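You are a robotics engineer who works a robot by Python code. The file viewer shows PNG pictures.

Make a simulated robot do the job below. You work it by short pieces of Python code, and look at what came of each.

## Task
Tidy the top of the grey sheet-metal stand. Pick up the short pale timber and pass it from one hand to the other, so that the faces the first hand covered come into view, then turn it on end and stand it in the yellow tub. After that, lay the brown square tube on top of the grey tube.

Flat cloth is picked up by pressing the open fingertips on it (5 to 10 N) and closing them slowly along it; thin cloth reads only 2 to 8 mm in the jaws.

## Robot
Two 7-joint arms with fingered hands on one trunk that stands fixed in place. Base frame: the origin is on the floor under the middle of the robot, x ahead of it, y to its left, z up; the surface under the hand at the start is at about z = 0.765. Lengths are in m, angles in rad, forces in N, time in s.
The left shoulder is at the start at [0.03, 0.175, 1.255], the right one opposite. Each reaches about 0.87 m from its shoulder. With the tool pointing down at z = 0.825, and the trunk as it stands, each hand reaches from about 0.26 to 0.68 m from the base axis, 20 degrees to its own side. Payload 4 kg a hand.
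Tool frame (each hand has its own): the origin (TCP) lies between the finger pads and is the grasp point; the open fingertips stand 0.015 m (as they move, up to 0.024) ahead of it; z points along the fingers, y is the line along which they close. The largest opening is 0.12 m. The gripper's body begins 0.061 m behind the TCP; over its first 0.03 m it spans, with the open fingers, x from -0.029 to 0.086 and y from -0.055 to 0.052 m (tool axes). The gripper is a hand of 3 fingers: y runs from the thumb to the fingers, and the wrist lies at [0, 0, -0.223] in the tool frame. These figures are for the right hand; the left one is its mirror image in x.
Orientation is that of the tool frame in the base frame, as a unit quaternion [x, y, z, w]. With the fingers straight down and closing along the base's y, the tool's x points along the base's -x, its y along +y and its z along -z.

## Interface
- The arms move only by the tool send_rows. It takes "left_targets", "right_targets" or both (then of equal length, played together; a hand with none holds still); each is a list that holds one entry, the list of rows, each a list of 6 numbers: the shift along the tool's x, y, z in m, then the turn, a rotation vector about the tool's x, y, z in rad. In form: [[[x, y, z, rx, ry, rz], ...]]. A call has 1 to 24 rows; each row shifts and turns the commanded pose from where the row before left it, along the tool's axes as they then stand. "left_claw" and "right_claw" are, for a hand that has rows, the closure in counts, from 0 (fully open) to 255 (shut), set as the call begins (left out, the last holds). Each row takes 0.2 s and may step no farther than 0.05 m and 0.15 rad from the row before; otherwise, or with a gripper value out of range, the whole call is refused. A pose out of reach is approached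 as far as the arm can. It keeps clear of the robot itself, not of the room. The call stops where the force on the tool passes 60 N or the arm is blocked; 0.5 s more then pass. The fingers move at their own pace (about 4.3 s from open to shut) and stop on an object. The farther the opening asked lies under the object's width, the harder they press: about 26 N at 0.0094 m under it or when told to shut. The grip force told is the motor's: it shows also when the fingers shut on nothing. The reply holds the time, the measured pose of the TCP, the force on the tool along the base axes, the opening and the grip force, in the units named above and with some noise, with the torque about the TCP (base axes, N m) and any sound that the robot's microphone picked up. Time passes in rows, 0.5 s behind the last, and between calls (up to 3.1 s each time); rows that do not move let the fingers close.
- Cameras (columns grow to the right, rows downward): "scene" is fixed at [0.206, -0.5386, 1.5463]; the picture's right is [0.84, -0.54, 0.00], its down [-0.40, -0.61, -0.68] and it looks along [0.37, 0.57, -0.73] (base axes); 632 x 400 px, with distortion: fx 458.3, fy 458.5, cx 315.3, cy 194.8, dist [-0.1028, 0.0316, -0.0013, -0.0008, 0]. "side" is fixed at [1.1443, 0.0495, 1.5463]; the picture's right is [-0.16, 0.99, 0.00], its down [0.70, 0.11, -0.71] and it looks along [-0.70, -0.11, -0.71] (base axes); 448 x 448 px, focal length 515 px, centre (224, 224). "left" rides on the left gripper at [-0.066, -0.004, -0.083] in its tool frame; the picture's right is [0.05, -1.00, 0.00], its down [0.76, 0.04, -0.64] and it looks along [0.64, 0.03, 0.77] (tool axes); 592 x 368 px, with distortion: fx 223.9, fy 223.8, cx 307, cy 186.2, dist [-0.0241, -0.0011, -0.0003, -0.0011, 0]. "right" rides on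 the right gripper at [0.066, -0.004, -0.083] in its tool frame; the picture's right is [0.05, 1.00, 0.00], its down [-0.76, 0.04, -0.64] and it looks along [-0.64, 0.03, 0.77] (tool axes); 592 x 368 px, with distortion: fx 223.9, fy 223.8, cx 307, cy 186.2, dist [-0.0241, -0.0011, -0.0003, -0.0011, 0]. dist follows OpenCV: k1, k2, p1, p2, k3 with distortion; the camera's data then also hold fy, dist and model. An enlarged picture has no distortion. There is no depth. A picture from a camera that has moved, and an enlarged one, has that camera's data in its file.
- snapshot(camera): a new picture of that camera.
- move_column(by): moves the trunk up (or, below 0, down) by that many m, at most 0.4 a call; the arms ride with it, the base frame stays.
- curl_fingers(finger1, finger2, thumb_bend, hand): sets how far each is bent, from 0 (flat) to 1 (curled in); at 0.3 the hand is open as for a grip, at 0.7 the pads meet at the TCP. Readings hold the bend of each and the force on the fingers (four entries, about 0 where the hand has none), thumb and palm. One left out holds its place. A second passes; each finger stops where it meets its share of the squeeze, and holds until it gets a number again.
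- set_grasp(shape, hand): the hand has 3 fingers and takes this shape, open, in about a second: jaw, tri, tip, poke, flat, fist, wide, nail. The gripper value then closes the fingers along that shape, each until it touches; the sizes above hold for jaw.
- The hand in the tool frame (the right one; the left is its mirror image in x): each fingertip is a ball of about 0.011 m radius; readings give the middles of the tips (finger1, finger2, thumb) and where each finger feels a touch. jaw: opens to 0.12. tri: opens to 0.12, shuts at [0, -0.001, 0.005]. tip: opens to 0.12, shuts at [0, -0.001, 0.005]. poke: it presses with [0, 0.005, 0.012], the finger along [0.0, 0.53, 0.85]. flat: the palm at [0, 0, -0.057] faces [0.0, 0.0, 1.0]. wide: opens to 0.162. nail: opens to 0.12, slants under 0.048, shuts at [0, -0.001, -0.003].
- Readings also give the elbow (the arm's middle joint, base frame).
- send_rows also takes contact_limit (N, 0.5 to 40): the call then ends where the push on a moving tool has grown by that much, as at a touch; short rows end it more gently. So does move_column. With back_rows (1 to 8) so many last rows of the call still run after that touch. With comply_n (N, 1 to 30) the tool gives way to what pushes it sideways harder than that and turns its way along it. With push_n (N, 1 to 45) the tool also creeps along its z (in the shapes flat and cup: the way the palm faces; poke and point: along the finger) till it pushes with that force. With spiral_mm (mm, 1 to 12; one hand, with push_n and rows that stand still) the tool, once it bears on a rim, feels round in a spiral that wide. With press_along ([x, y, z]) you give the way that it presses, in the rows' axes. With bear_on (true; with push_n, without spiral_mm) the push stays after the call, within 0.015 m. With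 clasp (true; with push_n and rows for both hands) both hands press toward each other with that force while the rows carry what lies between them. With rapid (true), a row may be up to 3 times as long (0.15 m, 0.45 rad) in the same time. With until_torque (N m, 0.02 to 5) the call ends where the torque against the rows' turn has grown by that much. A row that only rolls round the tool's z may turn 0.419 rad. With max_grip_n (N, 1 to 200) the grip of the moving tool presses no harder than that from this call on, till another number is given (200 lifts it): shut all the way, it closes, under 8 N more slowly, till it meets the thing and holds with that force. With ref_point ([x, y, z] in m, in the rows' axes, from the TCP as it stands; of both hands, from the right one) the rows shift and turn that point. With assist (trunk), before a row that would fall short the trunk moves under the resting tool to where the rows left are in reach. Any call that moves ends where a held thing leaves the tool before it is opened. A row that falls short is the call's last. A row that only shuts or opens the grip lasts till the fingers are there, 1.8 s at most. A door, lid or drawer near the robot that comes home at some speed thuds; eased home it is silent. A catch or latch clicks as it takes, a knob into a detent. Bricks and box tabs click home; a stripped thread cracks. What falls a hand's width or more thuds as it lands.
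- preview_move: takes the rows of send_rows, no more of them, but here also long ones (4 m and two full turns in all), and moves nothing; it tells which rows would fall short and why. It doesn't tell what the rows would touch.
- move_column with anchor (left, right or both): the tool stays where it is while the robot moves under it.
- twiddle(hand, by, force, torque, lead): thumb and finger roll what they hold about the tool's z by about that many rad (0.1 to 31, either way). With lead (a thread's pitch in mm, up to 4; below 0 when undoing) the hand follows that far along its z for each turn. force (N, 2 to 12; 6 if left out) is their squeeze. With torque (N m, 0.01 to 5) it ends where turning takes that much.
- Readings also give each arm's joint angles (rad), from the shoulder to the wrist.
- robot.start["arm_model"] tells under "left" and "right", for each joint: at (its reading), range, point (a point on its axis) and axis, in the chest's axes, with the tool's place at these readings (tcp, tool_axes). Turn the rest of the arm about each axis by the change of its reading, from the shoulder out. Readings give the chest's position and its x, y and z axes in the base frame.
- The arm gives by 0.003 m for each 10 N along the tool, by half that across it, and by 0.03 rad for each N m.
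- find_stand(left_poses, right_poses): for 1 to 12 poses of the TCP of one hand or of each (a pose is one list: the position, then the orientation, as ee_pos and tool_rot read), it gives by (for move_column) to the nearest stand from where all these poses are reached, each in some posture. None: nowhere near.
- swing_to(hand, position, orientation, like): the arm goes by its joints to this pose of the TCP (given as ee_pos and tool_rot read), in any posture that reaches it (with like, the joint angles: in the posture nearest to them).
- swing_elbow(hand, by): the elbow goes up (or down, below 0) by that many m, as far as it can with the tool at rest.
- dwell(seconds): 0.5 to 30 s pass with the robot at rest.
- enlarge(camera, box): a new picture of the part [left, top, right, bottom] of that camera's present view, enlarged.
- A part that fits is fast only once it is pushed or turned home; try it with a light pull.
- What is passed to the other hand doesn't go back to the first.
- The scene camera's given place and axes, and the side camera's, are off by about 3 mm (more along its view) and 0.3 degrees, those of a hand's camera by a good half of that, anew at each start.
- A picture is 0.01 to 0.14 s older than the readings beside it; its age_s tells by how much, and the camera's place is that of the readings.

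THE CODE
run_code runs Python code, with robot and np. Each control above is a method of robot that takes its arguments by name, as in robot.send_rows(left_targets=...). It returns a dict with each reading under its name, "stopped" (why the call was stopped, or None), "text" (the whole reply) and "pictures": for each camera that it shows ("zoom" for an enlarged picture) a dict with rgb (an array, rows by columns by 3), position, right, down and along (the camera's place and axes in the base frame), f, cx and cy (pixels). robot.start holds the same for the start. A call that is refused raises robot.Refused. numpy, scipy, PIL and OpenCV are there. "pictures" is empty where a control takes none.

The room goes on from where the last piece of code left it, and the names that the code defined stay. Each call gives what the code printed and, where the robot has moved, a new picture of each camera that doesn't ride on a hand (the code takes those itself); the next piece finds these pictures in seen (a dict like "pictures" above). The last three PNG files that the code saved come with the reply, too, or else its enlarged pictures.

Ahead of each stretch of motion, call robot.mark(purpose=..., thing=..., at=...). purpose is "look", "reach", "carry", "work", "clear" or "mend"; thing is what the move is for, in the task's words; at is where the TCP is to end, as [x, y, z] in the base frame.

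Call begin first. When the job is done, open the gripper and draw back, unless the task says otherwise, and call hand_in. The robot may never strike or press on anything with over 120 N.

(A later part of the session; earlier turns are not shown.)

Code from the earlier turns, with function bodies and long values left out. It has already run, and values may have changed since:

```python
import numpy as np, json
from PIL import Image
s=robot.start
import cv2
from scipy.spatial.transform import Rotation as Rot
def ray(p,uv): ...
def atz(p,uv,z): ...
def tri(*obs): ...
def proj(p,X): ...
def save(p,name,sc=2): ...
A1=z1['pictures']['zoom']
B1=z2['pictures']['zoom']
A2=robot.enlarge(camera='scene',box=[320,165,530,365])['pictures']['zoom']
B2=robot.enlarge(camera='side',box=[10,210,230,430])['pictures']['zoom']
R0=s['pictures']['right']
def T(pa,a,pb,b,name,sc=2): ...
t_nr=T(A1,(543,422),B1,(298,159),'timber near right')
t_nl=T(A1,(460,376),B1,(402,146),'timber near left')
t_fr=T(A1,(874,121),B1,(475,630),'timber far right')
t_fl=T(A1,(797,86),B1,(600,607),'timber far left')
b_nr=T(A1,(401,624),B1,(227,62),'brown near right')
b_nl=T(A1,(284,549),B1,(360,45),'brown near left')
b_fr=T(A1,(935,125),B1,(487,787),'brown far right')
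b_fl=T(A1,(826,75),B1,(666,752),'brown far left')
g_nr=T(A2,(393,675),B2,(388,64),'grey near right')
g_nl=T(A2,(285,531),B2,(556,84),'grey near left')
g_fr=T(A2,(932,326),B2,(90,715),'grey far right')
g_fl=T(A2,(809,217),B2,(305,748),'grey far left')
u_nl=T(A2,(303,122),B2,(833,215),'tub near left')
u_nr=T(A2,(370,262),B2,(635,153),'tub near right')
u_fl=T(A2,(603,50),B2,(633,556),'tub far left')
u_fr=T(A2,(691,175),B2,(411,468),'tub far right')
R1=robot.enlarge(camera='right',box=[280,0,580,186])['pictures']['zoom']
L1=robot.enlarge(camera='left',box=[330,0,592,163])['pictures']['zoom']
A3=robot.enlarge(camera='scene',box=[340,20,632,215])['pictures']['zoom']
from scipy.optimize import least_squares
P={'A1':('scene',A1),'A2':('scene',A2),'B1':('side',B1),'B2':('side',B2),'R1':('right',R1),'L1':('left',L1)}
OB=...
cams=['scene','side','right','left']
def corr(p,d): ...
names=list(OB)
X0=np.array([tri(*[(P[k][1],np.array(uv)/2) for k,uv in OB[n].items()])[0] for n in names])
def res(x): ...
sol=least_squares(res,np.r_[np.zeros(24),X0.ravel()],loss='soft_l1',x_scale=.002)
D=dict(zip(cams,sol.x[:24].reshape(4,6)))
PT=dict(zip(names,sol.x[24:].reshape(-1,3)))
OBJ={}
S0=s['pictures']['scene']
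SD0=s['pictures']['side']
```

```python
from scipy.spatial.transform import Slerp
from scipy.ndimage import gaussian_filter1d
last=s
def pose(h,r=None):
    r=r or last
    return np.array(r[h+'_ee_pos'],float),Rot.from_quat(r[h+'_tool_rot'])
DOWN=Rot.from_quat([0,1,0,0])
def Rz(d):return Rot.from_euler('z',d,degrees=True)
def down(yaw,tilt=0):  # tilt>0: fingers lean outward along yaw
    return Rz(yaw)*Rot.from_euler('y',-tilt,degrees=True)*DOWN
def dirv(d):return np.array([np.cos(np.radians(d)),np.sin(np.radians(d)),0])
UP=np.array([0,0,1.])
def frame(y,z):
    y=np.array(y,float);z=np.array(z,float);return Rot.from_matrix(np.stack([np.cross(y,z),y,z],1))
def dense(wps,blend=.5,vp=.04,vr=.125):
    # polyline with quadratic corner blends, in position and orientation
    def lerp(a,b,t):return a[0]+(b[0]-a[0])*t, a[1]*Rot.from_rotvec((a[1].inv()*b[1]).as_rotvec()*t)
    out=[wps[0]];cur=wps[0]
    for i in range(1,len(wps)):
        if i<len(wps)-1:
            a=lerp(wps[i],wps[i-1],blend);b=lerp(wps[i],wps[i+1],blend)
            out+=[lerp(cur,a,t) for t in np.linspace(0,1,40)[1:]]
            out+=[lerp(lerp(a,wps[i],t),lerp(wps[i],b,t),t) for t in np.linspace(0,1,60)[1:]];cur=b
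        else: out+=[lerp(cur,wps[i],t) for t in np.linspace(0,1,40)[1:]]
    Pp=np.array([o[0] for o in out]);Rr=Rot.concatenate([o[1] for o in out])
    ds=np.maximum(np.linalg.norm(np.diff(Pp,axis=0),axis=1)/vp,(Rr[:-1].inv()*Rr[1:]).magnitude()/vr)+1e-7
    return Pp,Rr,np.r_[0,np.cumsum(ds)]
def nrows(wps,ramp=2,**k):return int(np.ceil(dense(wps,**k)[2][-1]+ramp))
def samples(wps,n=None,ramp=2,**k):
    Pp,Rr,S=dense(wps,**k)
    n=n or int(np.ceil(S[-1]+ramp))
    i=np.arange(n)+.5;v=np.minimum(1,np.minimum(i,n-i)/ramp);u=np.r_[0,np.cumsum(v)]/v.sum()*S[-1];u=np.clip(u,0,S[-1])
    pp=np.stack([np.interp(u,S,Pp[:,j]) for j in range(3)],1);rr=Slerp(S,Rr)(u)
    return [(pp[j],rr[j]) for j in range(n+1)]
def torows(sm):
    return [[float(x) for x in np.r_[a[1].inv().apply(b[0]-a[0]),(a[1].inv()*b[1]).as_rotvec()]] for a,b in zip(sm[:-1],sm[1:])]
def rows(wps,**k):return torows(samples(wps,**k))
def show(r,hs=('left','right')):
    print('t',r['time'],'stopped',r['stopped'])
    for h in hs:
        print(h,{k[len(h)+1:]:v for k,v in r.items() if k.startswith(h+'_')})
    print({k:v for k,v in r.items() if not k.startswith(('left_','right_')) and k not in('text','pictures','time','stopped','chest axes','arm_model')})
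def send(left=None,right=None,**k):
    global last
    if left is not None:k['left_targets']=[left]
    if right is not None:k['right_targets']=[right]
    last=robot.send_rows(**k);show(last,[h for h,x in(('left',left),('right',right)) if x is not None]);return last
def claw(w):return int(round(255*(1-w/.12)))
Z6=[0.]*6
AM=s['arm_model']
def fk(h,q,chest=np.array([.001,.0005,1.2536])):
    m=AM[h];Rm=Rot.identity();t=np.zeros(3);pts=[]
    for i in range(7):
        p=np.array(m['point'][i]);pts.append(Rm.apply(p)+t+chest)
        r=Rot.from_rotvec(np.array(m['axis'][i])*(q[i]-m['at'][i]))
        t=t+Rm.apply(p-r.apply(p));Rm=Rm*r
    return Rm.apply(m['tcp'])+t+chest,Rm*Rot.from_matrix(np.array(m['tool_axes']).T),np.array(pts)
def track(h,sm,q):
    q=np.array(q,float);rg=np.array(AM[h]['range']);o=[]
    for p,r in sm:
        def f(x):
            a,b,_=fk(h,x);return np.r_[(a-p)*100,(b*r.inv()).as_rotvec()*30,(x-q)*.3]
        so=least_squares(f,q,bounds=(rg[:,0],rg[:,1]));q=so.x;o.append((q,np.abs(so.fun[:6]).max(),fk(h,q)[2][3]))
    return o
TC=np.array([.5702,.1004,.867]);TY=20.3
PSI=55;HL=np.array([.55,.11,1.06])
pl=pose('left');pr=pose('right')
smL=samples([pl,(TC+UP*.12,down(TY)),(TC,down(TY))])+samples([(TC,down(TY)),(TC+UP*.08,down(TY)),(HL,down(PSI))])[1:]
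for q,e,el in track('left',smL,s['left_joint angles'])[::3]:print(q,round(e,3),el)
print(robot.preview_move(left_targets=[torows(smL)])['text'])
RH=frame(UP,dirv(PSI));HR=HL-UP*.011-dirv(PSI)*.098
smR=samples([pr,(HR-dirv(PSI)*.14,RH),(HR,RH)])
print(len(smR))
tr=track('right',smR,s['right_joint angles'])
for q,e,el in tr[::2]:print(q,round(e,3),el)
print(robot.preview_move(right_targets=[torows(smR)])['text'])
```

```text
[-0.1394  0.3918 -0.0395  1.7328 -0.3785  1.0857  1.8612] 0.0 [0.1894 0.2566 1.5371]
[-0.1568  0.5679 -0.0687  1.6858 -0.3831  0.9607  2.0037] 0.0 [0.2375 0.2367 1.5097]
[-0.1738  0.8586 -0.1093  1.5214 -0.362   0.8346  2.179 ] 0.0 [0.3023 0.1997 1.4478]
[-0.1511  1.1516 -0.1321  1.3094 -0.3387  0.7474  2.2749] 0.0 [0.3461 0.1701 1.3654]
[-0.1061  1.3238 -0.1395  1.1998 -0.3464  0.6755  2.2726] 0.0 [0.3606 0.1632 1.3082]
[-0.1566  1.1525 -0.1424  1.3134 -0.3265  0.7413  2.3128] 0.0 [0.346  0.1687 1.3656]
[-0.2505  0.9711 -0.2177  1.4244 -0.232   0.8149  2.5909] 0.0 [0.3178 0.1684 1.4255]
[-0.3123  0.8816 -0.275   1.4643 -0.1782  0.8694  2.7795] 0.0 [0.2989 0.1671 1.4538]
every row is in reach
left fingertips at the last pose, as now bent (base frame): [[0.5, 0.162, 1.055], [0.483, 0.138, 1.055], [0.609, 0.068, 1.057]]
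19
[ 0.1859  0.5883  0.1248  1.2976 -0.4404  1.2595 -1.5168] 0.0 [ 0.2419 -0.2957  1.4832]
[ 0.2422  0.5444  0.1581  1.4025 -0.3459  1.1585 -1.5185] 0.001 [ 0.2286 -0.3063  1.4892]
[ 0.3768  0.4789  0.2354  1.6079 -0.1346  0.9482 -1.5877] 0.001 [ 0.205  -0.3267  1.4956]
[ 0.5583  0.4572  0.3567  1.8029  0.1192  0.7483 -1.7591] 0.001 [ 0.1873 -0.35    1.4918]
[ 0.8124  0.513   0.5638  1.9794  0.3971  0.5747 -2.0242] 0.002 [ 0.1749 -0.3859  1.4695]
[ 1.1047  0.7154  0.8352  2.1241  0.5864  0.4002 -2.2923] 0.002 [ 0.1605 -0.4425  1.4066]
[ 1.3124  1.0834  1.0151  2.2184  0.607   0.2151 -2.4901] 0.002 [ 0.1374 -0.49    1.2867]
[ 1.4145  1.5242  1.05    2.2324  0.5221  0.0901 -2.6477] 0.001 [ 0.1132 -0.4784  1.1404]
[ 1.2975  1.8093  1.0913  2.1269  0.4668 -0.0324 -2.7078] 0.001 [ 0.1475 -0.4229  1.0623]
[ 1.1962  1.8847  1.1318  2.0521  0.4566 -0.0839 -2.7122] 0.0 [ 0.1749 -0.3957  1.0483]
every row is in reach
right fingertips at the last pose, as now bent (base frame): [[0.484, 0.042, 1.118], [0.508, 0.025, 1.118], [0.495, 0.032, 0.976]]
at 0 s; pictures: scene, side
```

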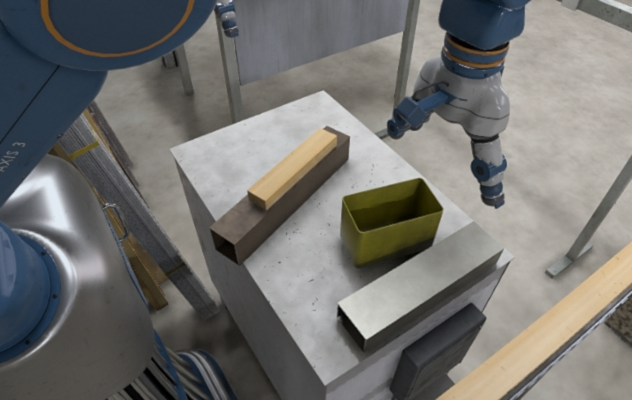

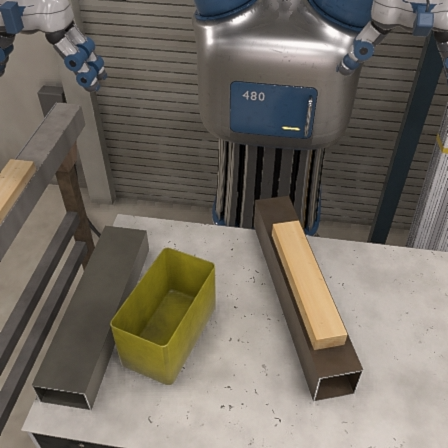

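```python
robot.mark(purpose='reach',thing='short pale timber',at=TC.tolist())
r=send(left=rows([pose('left'),(TC+UP*.14,down(TY)),(TC+UP*.055,down(TY))]),left_claw=claw(.08))
def snap(c):
    return corr(robot.snapshot(camera=c)['pictures'][c],D[c] if c in('scene','side') else np.zeros(6))
def zoom(c,box):
    return corr(robot.enlarge(camera=c,box=[int(b) for b in box])['pictures']['zoom'],D[c] if c in('scene','side') else np.zeros(6))
def boxpts(c,R,size):
    return np.array([c+R.apply(np.array([a,b,d])*np.array(size)/2) for a in(-1,1) for b in(-1,1) for d in(-1,1)])
def overlay(p,name,boxes=(),pts=(),sc=2):
    im=cv2.resize(np.array(p['rgb']).astype(np.uint8),None,fx=sc,fy=sc,interpolation=cv2.INTER_CUBIC)
    for B in boxes:
        for i in range(8):
            for k in(1,2,4):
                if not i&k:
                    X=np.linspace(B[i],B[i|k],30);Xc=X-p['position']
                    ok=(Xc@p['along'])>.45*np.linalg.norm(Xc,axis=1)
                    if ok.sum()>1:cv2.polylines(im,[np.round(proj(p,X[ok])*sc).astype(np.int32)],False,(255,0,0),1)
    for X in pts:
        cv2.circle(im,tuple(int(v) for v in np.round(proj(p,X)[0]*sc)),4,(0,255,0),1)
    Image.fromarray(im).save(name)
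TS=(.2527,.0488,.029)
L2=snap('left')
overlay(L2,'L2.png',[boxpts(np.array([.5702,.1004,.871-.0145]),Rz(TY),TS),boxpts(np.array([.5436,.0936,.805]),Rz(TY),(.4015,.0692,.074))])
```

```text
t 2.9 stopped None
left {'ee_pos': [0.5693, 0.099, 0.9211], 'tool_rot': [-0.178, 0.984, 0.001, -0.001], 'contact_force': [0.2, -0.2, 0.3], 'ft_torque': [0.0, -0.03, 0.02], 'opening': 0.0806, 'grasp_force': 0.1, 'shape': 'jaw', 'bend': [0.43, 0.43, 0.43], 'finger forces': [0.1, 0.0, 0.0, 0.0, 0.0, 0.0], 'fingertips': [[-0.0147, 0.0506, 0.0044], [0.0154, 0.0501, 0.0049], [0.0001, -0.0508, 0.0039]], 'joint angles': [-0.143, 1.199, -0.136, 1.279, -0.34, 0.73, 2.279], 'elbow': [0.3546, 0.1708, 1.3502]}
{"left joints allow a turn about the tool's z of": [5.76, -1.396], 'trunk travel left (down, up)': [-0.316, 0.224], 'chest position': [0.0012, 0.0005, 1.2535]}
at 3 s; pictures: scene, side, L2.png
```

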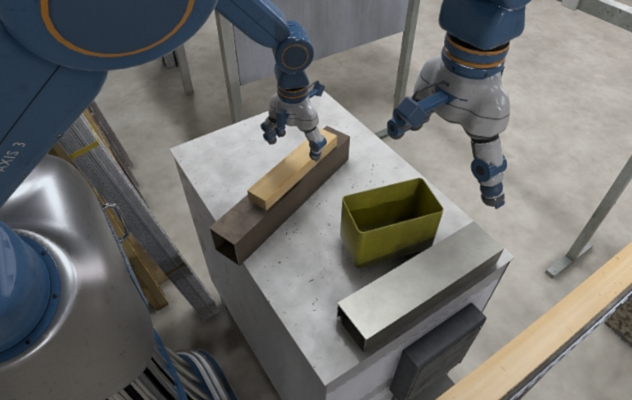

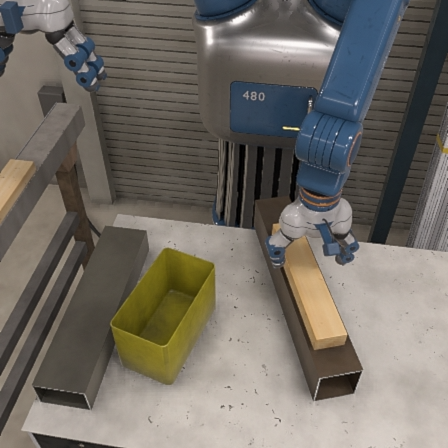

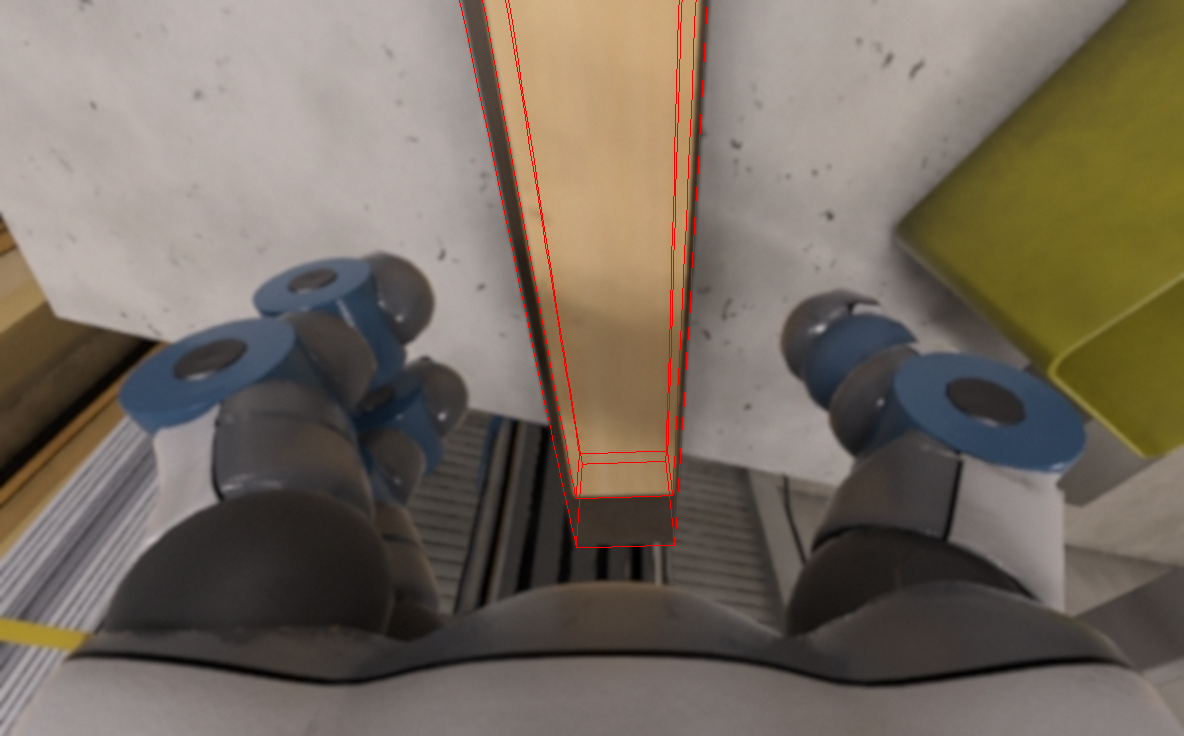

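```python
TC=np.array([.5702,.1004,.862])
robot.mark(purpose='reach',thing='short pale timber',at=TC.tolist())
r=send(left=rows([pose('left'),(TC,down(TY))],vp=.025))
assert r['stopped'] is None and np.linalg.norm(r['left_contact_force'])<4
r=send(left=[Z6],left_claw=255)
print(r['text'])
L3=snap('left')
overlay(L3,'L3.png',[boxpts(np.array([.5702,.1004,.871-.0145]),Rz(TY),TS)])
save(zoom('scene',[250,120,360,200]),'A.png')
save(zoom('side',[255,220,375,340]),'B.png')
```

```text
t 4.1 stopped None
left {'ee_pos': [0.5714, 0.101, 0.8632], 'tool_rot': [-0.177, 0.984, 0.001, -0.001], 'contact_force': [-0.3, -0.3, 0.6], 'ft_torque': [0.0, -0.01, 0.0], 'opening': 0.0806, 'grasp_force': 0.0, 'shape': 'jaw', 'bend': [0.43, 0.43, 0.43], 'finger forces': [0.0, 0.0, 0.0, 0.0, 0.0, 0.0], 'fingertips': [[-0.0147, 0.0506, 0.0044], [0.0154, 0.0501, 0.0049], [0.0001, -0.0508, 0.0039]], 'joint angles': [-0.106, 1.339, -0.148, 1.18, -0.332, 0.681, 2.26], 'elbow': [0.3605, 0.1602, 1.3051]}
{"left joints allow a turn about the tool's z of": [5.585, -1.396], 'trunk travel left (down, up)': [-0.316, 0.224], 'chest position': [0.0012, 0.0004, 1.2535]}
t 6.2 stopped None
left {'ee_pos': [0.5718, 0.0992, 0.8633], 'tool_rot': [-0.177, 0.984, 0.002, -0.001], 'contact_force': [-0.1, 0.1, -0.3], 'mean force': [0.28, 0.1, 0.13], 'ft_torque': [0.01, 0.0, -0.03], 'opening': 0.0448, 'grasp_force': 26.0, 'shape': 'jaw', 'bend': [0.55, 0.55, 0.55], 'finger forces': [12.0, 11.9, 0.0, 0.0, 23.8, 0.0], 'fingertips': [[-0.0146, 0.0341, 0.005], [0.0152, 0.0335, 0.0048], [0.0003, -0.0325, 0.0026]], 'touch': [[-0.0152, 0.0258, 0.0049], [0.015, 0.0255, 0.0054], [-0.0006, -0.0242, 0.0025]], 'joint angles': [-0.108, 1.34, -0.148, 1.18, -0.333, 0.679, 2.264], 'elbow': [0.3605, 0.1602, 1.3051]}
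{"left joints allow a turn about the tool's z of": [5.585, -1.396], 'trunk travel left (down, up)': [-0.316, 0.224], 'chest position': [0.0012, 0.0005, 1.2535]}
time: 6.2
left_ee_pos: [0.5718, 0.0992, 0.8633]
left_tool_rot: [-0.177, 0.984, 0.002, -0.001]
left_contact_force: [-0.1, 0.1, -0.3]
left_mean force: [0.28, 0.1, 0.13]
left_ft_torque: [0.01, 0.0, -0.03]
left_opening: 0.0448
left_grasp_force: 26.0
left_shape: jaw
left_bend: [0.55, 0.55, 0.55]
left_finger forces: [12.0, 11.9, 0.0, 0.0, 23.8, 0.0]
left_fingertips: [[-0.0146, 0.0341, 0.005], [0.0152, 0.0335, 0.0048], [0.0003, -0.0325, 0.0026]]
left_touch: [[-0.0152, 0.0258, 0.0049], [0.015, 0.0255, 0.0054], [-0.0006, -0.0242, 0.0025]]
left_joint angles: [-0.108, 1.34, -0.148, 1.18, -0.333, 0.679, 2.264]
left_elbow: [0.3605, 0.1602, 1.3051]
right_ee_pos: [0.5447, -0.2951, 1.1976]
right_tool_rot: [0.0, 1.0, 0.0, -0.001]
right_contact_force: [0.4, -0.1, -1.0]
right_mean force: [-0.16, -0.07, 0.15]
right_ft_torque: [-0.01, -0.01, 0.02]
right_opening: 0.12
right_grasp_force: 0.0
right_shape: jaw
right_bend: [0.3, 0.3, 0.3]
right_finger forces: [0.0, 0.1, 0.0, 0.0, 0.0, 0.1]
right_fingertips: [[0.0154, 0.0696, 0.0048], [-0.0151, 0.0699, 0.0053], [0.0005, -0.0719, 0.003]]
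right_joint angles: [0.187, 0.588, 0.124, 1.3, -0.442, 1.255, -1.517]
right_elbow: [0.2406, -0.2999, 1.4831]
left joints allow a turn about the tool's z of: [5.585, -1.396]
trunk travel left (down, up): [-0.316, 0.224]
chest position: [0.0012, 0.0005, 1.2535]
chest axes: [[1.0, 0.0, -0.0006], [0.0, 1.0, 0.0], [0.0006, 0.0, 1.0]]
at 6 s; pictures: scene, side, L3.png, A.png, B.png
```

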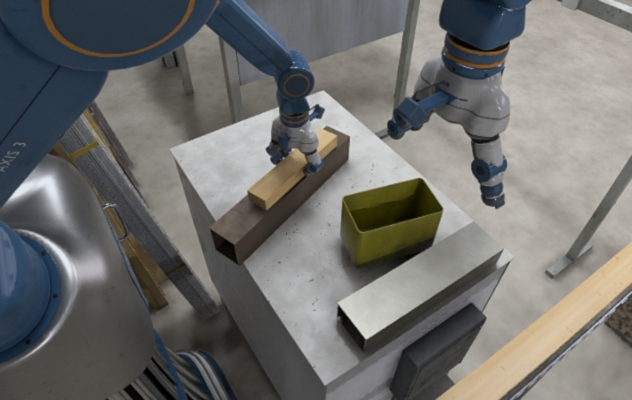

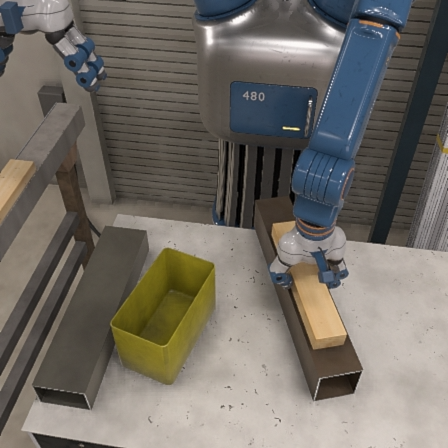

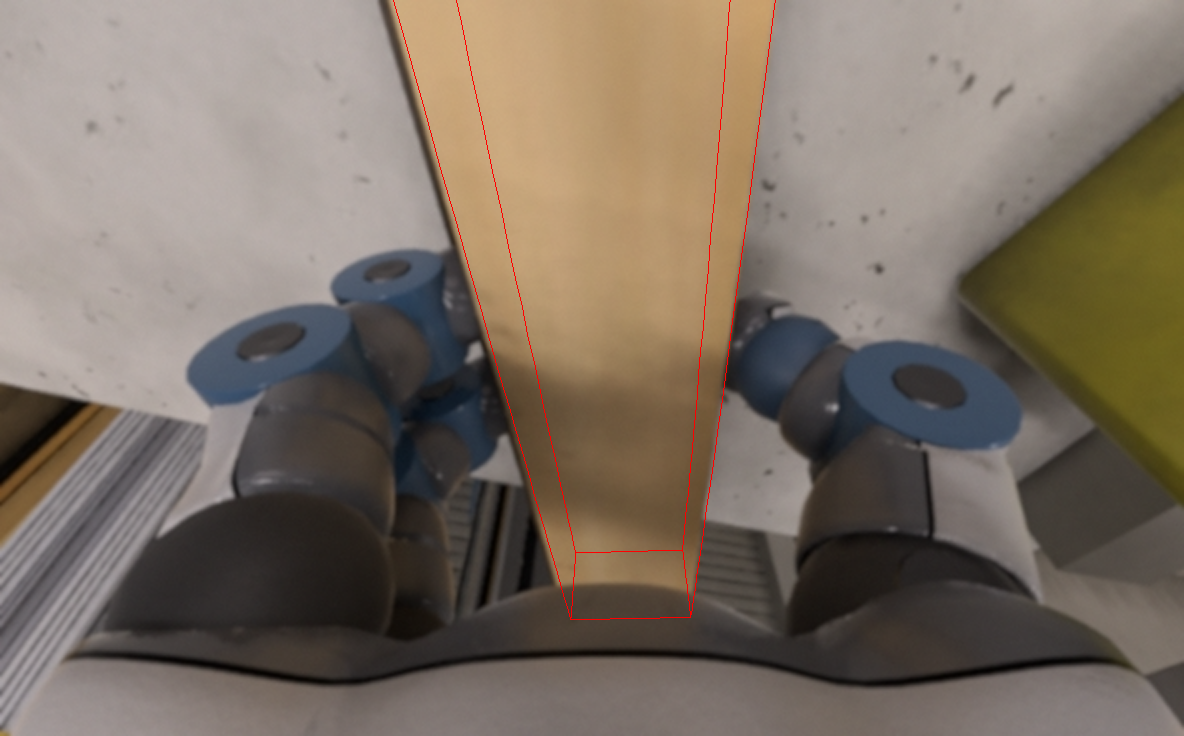

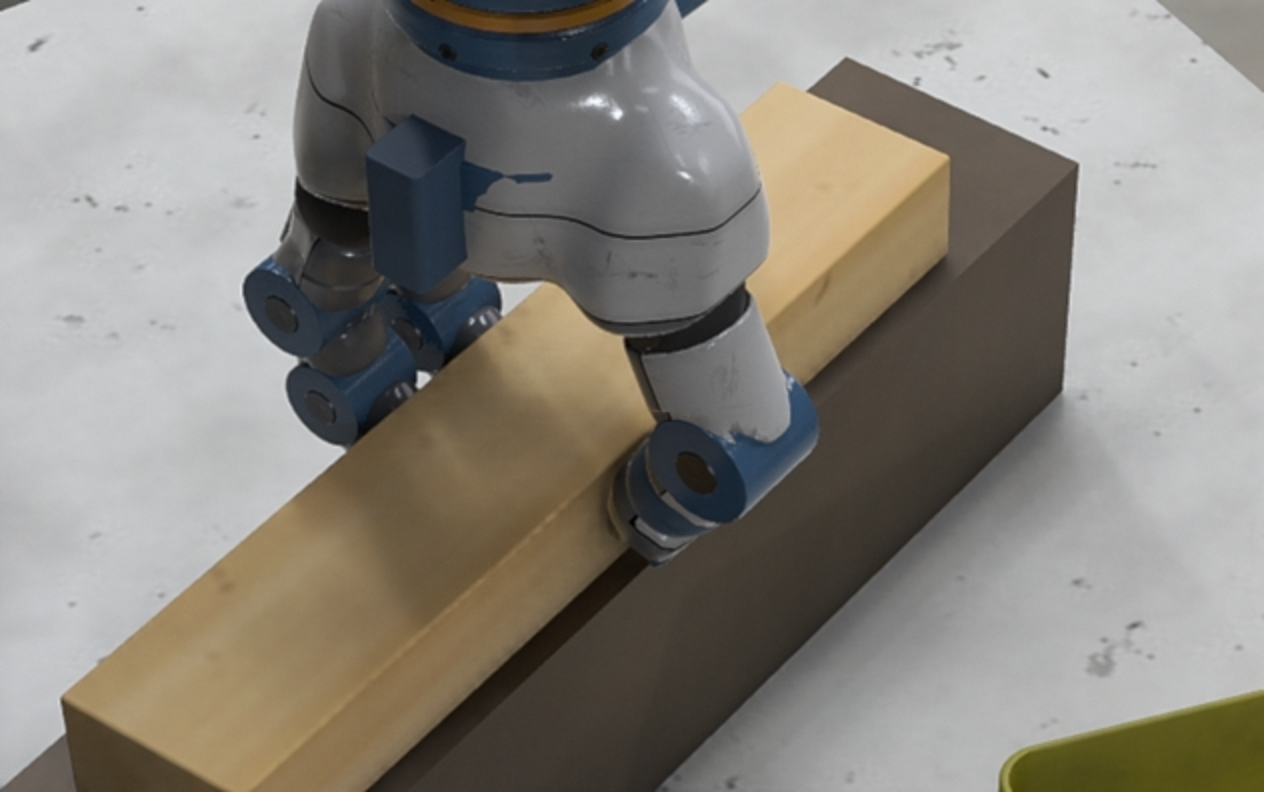

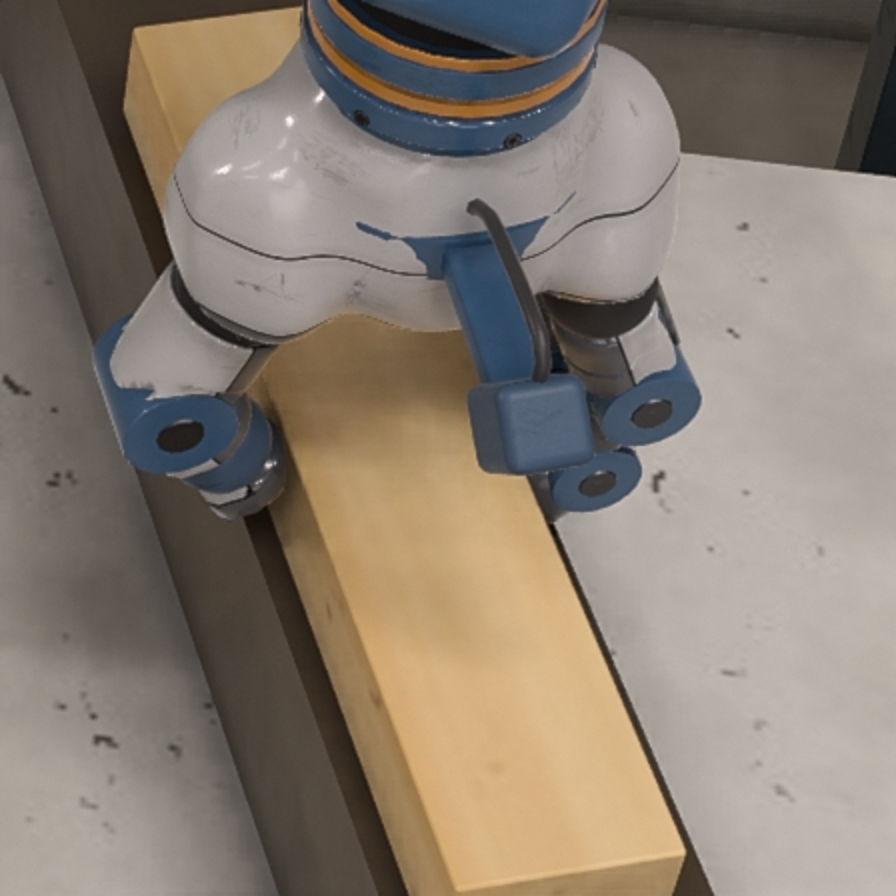

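```python
PSI=60;HL=np.array([.555,.115,1.07])
RH=frame(UP,dirv(PSI));HR=HL-UP*.006-dirv(PSI)*.095
wr=[pose('right'),(HR-dirv(PSI)*.17,RH),(HR-dirv(PSI)*.08,RH)]
wl=[pose('left'),(pose('left')[0]+UP*.08,down(TY)),(HL,down(PSI))]
rr=rows(wr);n=len(rr);rl=rows(wl,n=n-3,ramp=3)+[Z6]*3
pv=robot.preview_move(left_targets=[rl],right_targets=[rr])['text'];print(n,pv)
assert 'every row is in reach' in pv
robot.mark(purpose='carry',thing='short pale timber',at=HL.tolist())
r=send(left=rl,right=rr,right_claw=claw(.065))
pl=pose('left')
def timber_in_left():
    p,R=pose('left');return boxpts(p+R.apply([.001,.0007,.0065]),R,TS)
R2=snap('right');overlay(R2,'R2.png',[timber_in_left()])
B3=zoom('side',[190,60,400,270]);overlay(B3,'B.png',[timber_in_left()])
```

```text
17 every row is in reach
left fingertips at the last pose, as now bent (base frame): [[0.532, 0.148, 1.064], [0.517, 0.122, 1.064], [0.582, 0.101, 1.067]]
right fingertips at the last pose, as now bent (base frame): [[0.456, -0.025, 1.133], [0.482, -0.04, 1.133], [0.469, -0.034, 0.991]]
t 10.2 stopped None
left {'ee_pos': [0.5536, 0.1169, 1.0694], 'tool_rot': [-0.497, 0.868, -0.005, -0.001], 'contact_force': [-0.4, 0.0, -2.6], 'ft_torque': [0.04, -0.03, -0.01], 'opening': 0.0448, 'grasp_force': 26.2, 'shape': 'jaw', 'bend': [0.55, 0.55, 0.55], 'finger forces': [11.9, 11.9, 0.0, 0.0, 23.9, 0.1], 'fingertips': [[-0.0146, 0.0341, 0.005], [0.0152, 0.0335, 0.0048], [0.0003, -0.0325, 0.0026]], 'touch': [[-0.0151, 0.0259, 0.0051], [0.0149, 0.0258, 0.0052], [0.0002, -0.0237, 0.0036]], 'joint angles': [-0.312, 0.867, -0.298, 1.452, -0.145, 0.885, 2.819], 'elbow': [0.296, 0.1699, 1.457]}
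right {'ee_pos': [0.4674, -0.0372, 1.0628], 'tool_rot': [0.183, 0.683, 0.683, 0.182], 'contact_force': [-0.5, -0.2, -0.5], 'ft_torque': [-0.01, 0.01, 0.03], 'opening': 0.065, 'grasp_force': 0.0, 'shape': 'jaw', 'bend': [0.48, 0.48, 0.48], 'finger forces': [0.1, 0.0, 0.0, 0.0, 0.1, 0.1], 'fingertips': [[0.0149, 0.0431, 0.0057], [-0.0149, 0.0432, 0.0053], [-0.0003, -0.0451, 0.0026]], 'joint angles': [1.272, 1.581, 1.049, 2.096, 0.538, 0.183, -2.625], 'elbow': [0.1567, -0.4582, 1.1285]}
{"left joints allow a turn about the tool's z of": [6.283, -0.873], "right joints allow a turn about the tool's z of": [6.283, -1.92], 'trunk travel left (down, up)': [-0.316, 0.224], 'chest position': [0.0012, 0.0004, 1.254]}
at 10 s; pictures: scene, side, R2.png, B.png
```

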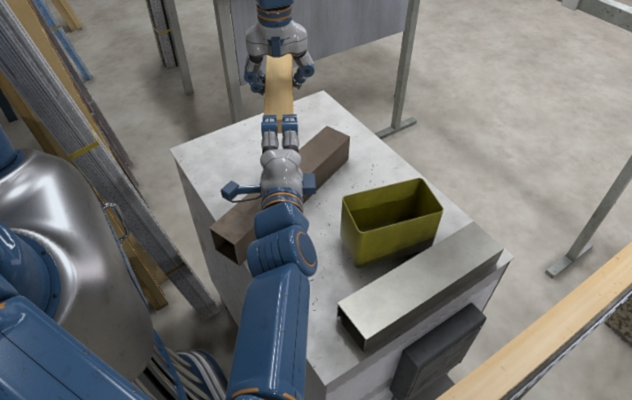

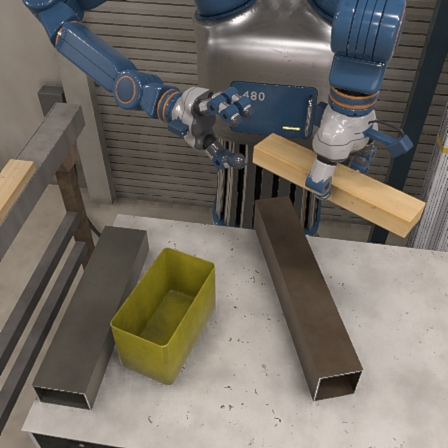

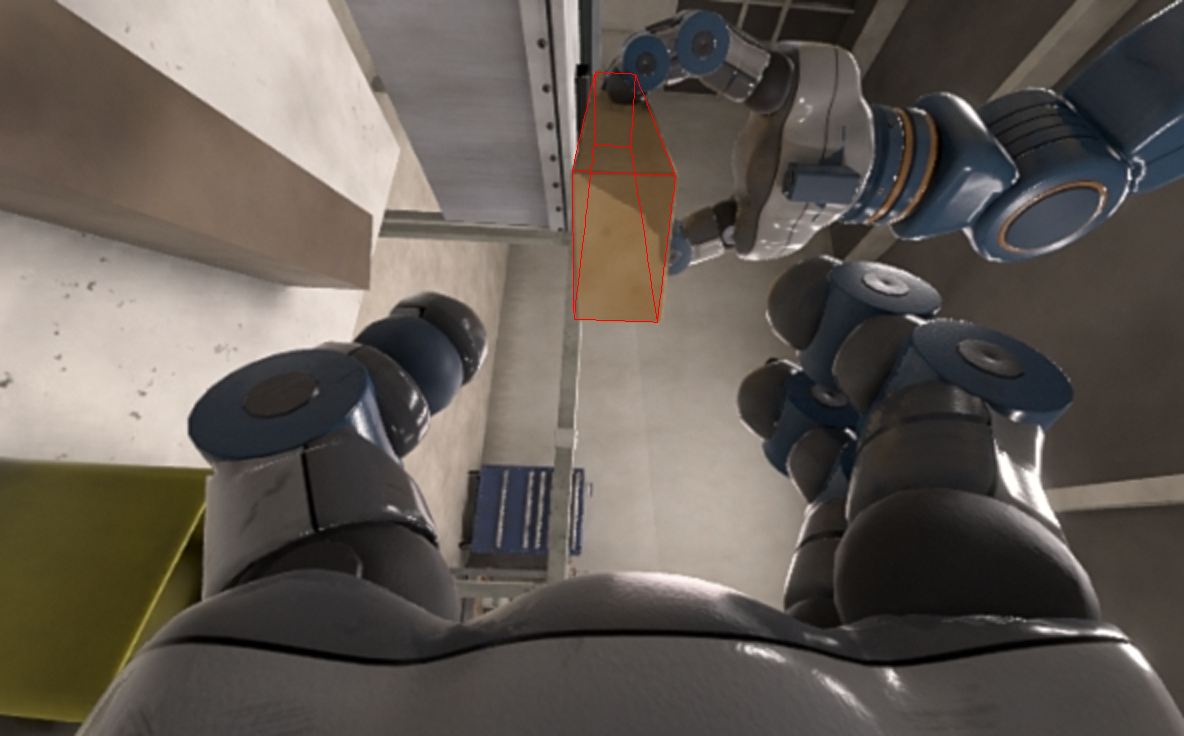

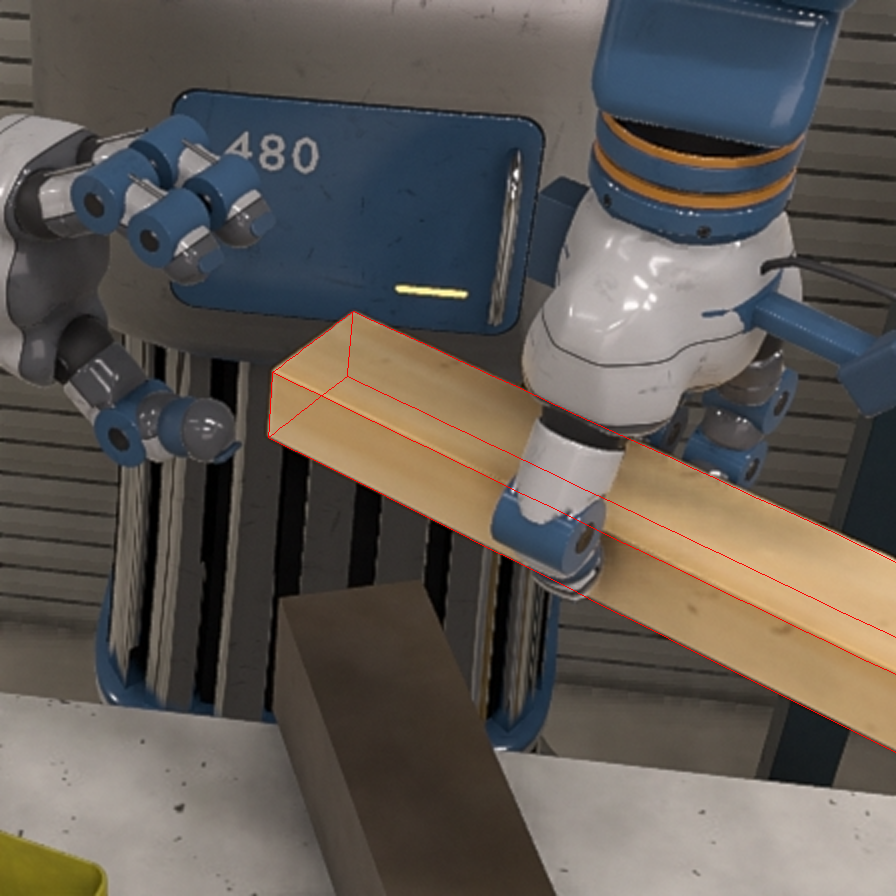

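```python
p,Rl=pose('left')
c=p+Rl.apply([.001,.0007,.0065]);ax=-Rl.apply([1,0,0]);upv=-Rl.apply([0,0,1])
tgt=c-ax*.084+upv*.0007
RH2=frame(upv,ax)
print(tgt,ax,upv,(pose('right')[1].inv()*RH2).as_rotvec(), pose('right')[1].inv().apply(tgt-pose('right')[0]))
robot.mark(purpose='reach',thing='short pale timber',at=tgt.tolist())
r=send(right=rows([pose('right'),(tgt,RH2)],vp=.025))
assert r['stopped'] is None and np.linalg.norm(r['right_contact_force'])<4
r=send(right=[Z6],right_claw=255);show(r,['left'])
R3=snap('right');overlay(R3,'R2.png',[timber_in_left()])
B3=zoom('side',[220,60,430,270]);overlay(B3,'B.png',[timber_in_left()])
```

```text
[0.51   0.0439 1.0642] [ 0.5062  0.8624 -0.0067] [-0.0032  0.0097  0.9999] [ 0.0064 -0.0086 -0.009 ] [0.0035 0.0014 0.0915]
t 12.0 stopped None
right {'ee_pos': [0.5103, 0.0443, 1.065], 'tool_rot': [0.183, 0.682, 0.682, 0.189], 'contact_force': [0.0, -1.0, 0.8], 'ft_torque': [-0.01, -0.02, -0.01], 'opening': 0.065, 'grasp_force': 0.0, 'shape': 'jaw', 'bend': [0.48, 0.48, 0.48], 'finger forces': [0.0, 0.0, 0.1, 0.1, 0.0, 0.1], 'fingertips': [[0.0149, 0.0431, 0.0057], [-0.0149, 0.0432, 0.0053], [-0.0003, -0.0451, 0.0026]], 'joint angles': [1.068, 1.778, 1.134, 1.972, 0.49, 0.005, -2.628], 'elbow': [0.2132, -0.3989, 1.0841]}
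{"right joints allow a turn about the tool's z of": [6.283, -3.665], 'trunk travel left (down, up)': [-0.316, 0.224], 'chest position': [0.0012, 0.0005, 1.254]}
t 14.3 stopped None
right {'ee_pos': [0.5104, 0.0446, 1.065], 'tool_rot': [0.183, 0.682, 0.682, 0.189], 'contact_force': [0.2, 0.7, 0.3], 'mean force': [0.36, 0.2, 0.04], 'ft_torque': [-0.01, 0.01, 0.0], 'opening': 0.026, 'grasp_force': 25.6, 'shape': 'jaw', 'bend': [0.62, 0.62, 0.62], 'finger forces': [11.0, 11.1, 0.0, 0.0, 22.7, 0.1], 'fingertips': [[0.0147, 0.0235, 0.0036], [-0.0153, 0.0237, 0.0041], [0.0, -0.0227, 0.0039]], 'touch': [[0.0151, 0.0153, 0.0047], [-0.015, 0.0141, 0.0037], [-0.0002, -0.0156, 0.0038]], 'joint angles': [1.066, 1.778, 1.136, 1.972, 0.49, 0.005, -2.63], 'elbow': [0.2132, -0.3989, 1.0841]}
{"right joints allow a turn about the tool's z of": [6.283, -3.665], 'trunk travel left (down, up)': [-0.316, 0.224], 'chest position': [0.0012, 0.0005, 1.254]}
t 14.3 stopped None
left {'ee_pos': [0.5533, 0.1165, 1.0695], 'tool_rot': [-0.497, 0.868, -0.005, -0.002], 'contact_force': [-1.6, -0.7, -1.2], 'mean force': [-0.15, -0.01, -1.83], 'ft_torque': [-0.03, 0.01, -0.03], 'opening': 0.0449, 'grasp_force': 25.9, 'shape': 'jaw', 'bend': [0.55, 0.55, 0.55], 'finger forces': [12.0, 13.0, 0.0, 0.1, 24.8, 0.0], 'fingertips': [[-0.0149, 0.033, 0.0053], [0.0157, 0.0332, 0.004], [0.0003, -0.0325, 0.0026]], 'touch': [[-0.0152, 0.0253, 0.0037], [0.0154, 0.0246, 0.0033], [0.0006, -0.0252, 0.0032]], 'joint angles': [-0.312, 0.867, -0.298, 1.452, -0.145, 0.887, 2.817], 'elbow': [0.296, 0.1699, 1.457]}
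{"right joints allow a turn about the tool's z of": [6.283, -3.665], 'trunk travel left (down, up)': [-0.316, 0.224], 'chest position': [0.0012, 0.0005, 1.254]}
at 14 s; pictures: scene, side, R2.png, B.png
```

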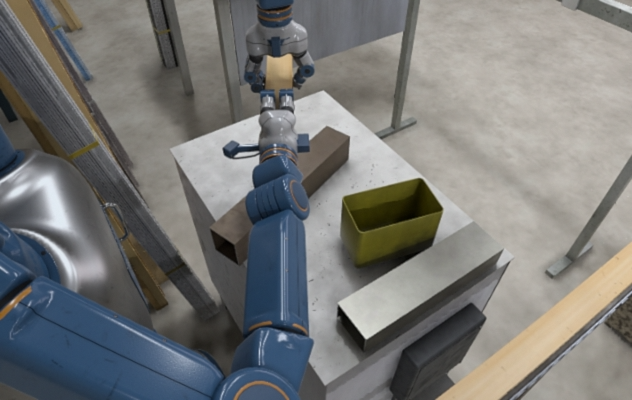

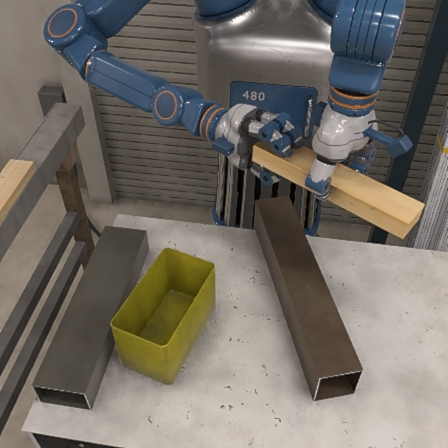

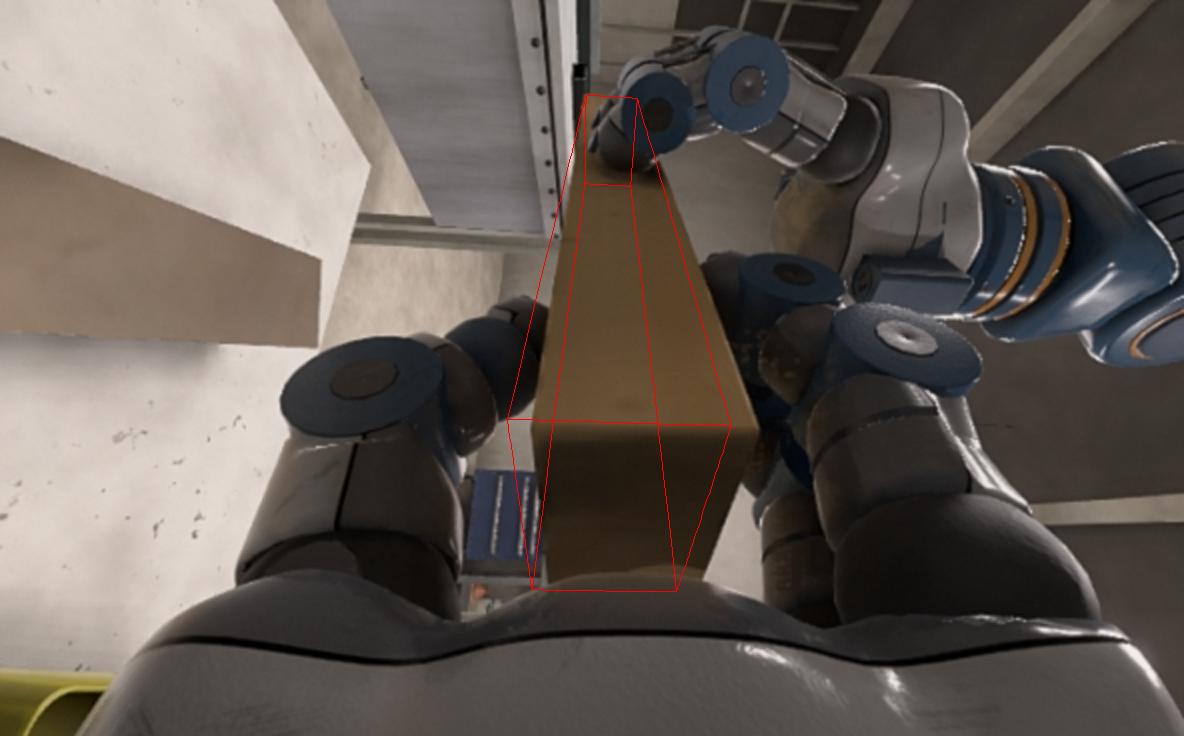

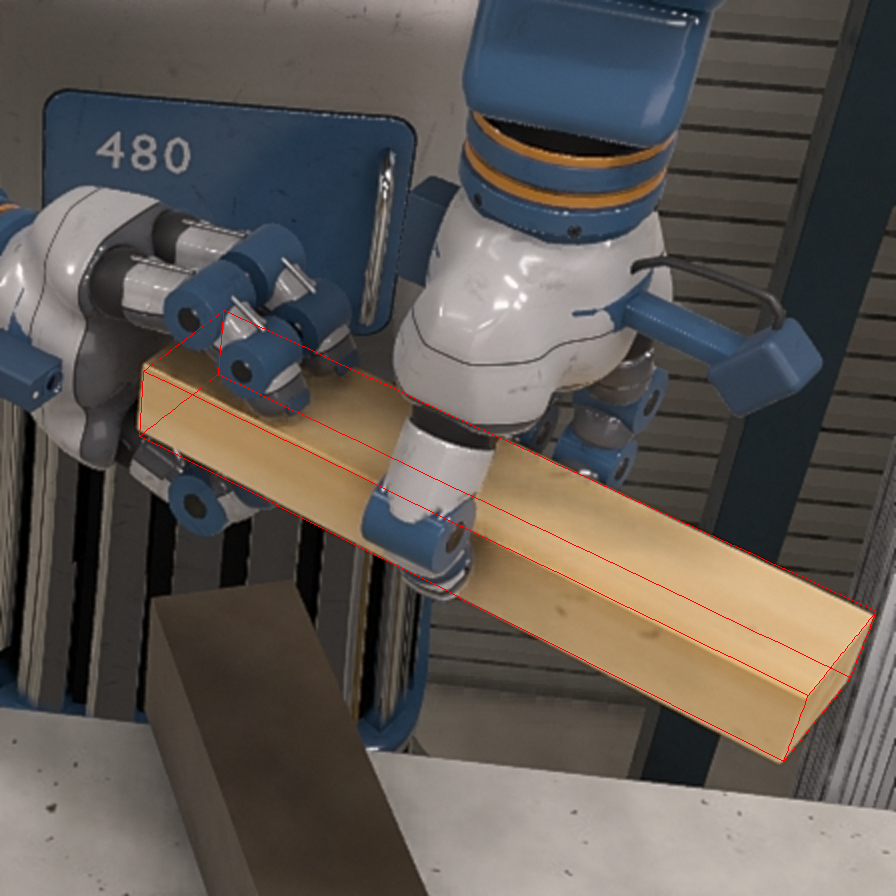

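```python
LP=np.array([.50,.32,1.18])
p,Rl=pose('left')
rl=[Z6]+rows([(p,Rl),(p+UP*.11+dirv(60)*.01,Rl),(LP,down(55))])
pv=robot.preview_move(left_targets=[rl])['text'];print(len(rl),pv)
assert 'every row is in reach' in pv
robot.mark(purpose='clear',thing='short pale timber',at=LP.tolist())
r=send(left=[Z6],left_claw=claw(.075));show(r,['right'])
assert r['right_grasp_force']>15 and r['right_opening']>.02 and r['left_opening']>.065
r=send(left=rl[1:],left_claw=0);show(r,['right'])
TIR=[np.array([0,.0003,.084]),Rot.identity()]
def timber_in_right():
    p,R=pose('right');return boxpts(p+R.apply(TIR[0]),R*TIR[1],(TS[1],TS[2],TS[0]))
R3=snap('right');overlay(R3,'R2.png',[timber_in_right()])
B3=zoom('side',[220,60,430,270]);overlay(B3,'B.png',[timber_in_right()])
```

```text
11 every row is in reach
left fingertips at the last pose, as now bent (base frame): [[0.481, 0.352, 1.176], [0.464, 0.327, 1.177], [0.526, 0.302, 1.178]]
t 15.9 stopped None
left {'ee_pos': [0.5538, 0.1178, 1.0693], 'tool_rot': [-0.497, 0.868, -0.005, -0.001], 'contact_force': [0.4, -0.3, -0.8], 'mean force': [-0.32, -0.4, -0.56], 'ft_torque': [0.01, 0.04, 0.0], 'opening': 0.0745, 'grasp_force': 0.0, 'shape': 'jaw', 'bend': [0.45, 0.45, 0.46], 'finger forces': [0.0, 0.0, 0.1, 0.0, 0.0, 0.1], 'fingertips': [[-0.0151, 0.0478, 0.0056], [0.0148, 0.0481, 0.0051], [0.0002, -0.0493, 0.0038]], 'joint angles': [-0.312, 0.866, -0.298, 1.452, -0.145, 0.885, 2.819], 'elbow': [0.2961, 0.1719, 1.4605]}
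{"left joints allow a turn about the tool's z of": [6.283, -0.873], 'trunk travel left (down, up)': [-0.316, 0.224], 'chest position': [0.0012, 0.0005, 1.254]}
t 15.9 stopped None
right {'ee_pos': [0.5088, 0.0432, 1.0625], 'tool_rot': [0.184, 0.686, 0.679, 0.187], 'contact_force': [0.1, -0.5, -0.6], 'mean force': [0.28, 0.31, -0.01], 'ft_torque': [-0.12, 0.09, -0.02], 'opening': 0.026, 'grasp_force': 26.2, 'shape': 'jaw', 'bend': [0.62, 0.62, 0.62], 'finger forces': [12.4, 12.4, 0.0, 0.0, 26.6, 0.0], 'fingertips': [[0.0147, 0.0235, 0.0036], [-0.0153, 0.0237, 0.0041], [0.0003, -0.0231, 0.0021]], 'touch': [[0.0148, 0.0151, 0.0037], [-0.0146, 0.016, 0.0038], [0.0, -0.0142, 0.003]], 'joint angles': [1.068, 1.772, 1.134, 1.977, 0.492, -0.003, -2.627], 'elbow': [0.2139, -0.3987, 1.0899]}
{"left joints allow a turn about the tool's z of": [6.283, -0.873], 'trunk travel left (down, up)': [-0.316, 0.224], 'chest position': [0.0012, 0.0005, 1.254]}
t 18.4 stopped None
left {'ee_pos': [0.4983, 0.3191, 1.1816], 'tool_rot': [-0.465, 0.885, 0.002, 0.001], 'contact_force': [-0.2, 0.2, 0.5], 'ft_torque': [0.0, 0.0, -0.02], 'opening': 0.1196, 'grasp_force': 0.0, 'shape': 'jaw', 'bend': [0.3, 0.29, 0.3], 'finger forces': [0.0, 0.0, 0.0, 0.0, 0.1, 0.1], 'fingertips': [[-0.0151, 0.0697, 0.0057], [0.0152, 0.0707, 0.0053], [-0.0002, -0.0709, 0.0029]], 'joint angles': [-0.103, 0.487, -0.398, 1.529, -0.183, 1.075, 2.375], 'elbow': [0.2171, 0.2692, 1.5176]}
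{"left joints allow a turn about the tool's z of": [5.76, -1.571], 'trunk travel left (down, up)': [-0.316, 0.224], 'chest position': [0.0012, 0.0004, 1.254]}
t 18.4 stopped None
right {'ee_pos': [0.5092, 0.0436, 1.0629], 'tool_rot': [0.184, 0.686, 0.679, 0.187], 'contact_force': [-0.1, 0.4, -0.4], 'ft_torque': [-0.16, 0.12, 0.03], 'opening': 0.0263, 'grasp_force': 26.1, 'shape': 'jaw', 'bend': [0.62, 0.62, 0.62], 'finger forces': [12.2, 11.8, 0.1, 0.0, 25.8, 0.1], 'fingertips': [[0.0147, 0.0235, 0.0036], [-0.015, 0.023, 0.0044], [0.0003, -0.0231, 0.0021]], 'touch': [[0.0145, 0.0162, 0.0038], [-0.0149, 0.016, 0.0043], [-0.0005, -0.0135, 0.003]], 'joint angles': [1.066, 1.773, 1.134, 1.977, 0.492, -0.005, -2.625], 'elbow': [0.2139, -0.3986, 1.088]}
{"left joints allow a turn about the tool's z of": [5.76, -1.571], 'trunk travel left (down, up)': [-0.316, 0.224], 'chest position': [0.0012, 0.0004, 1.254]}
at 18 s; pictures: scene, side, R2.png, B.png
```

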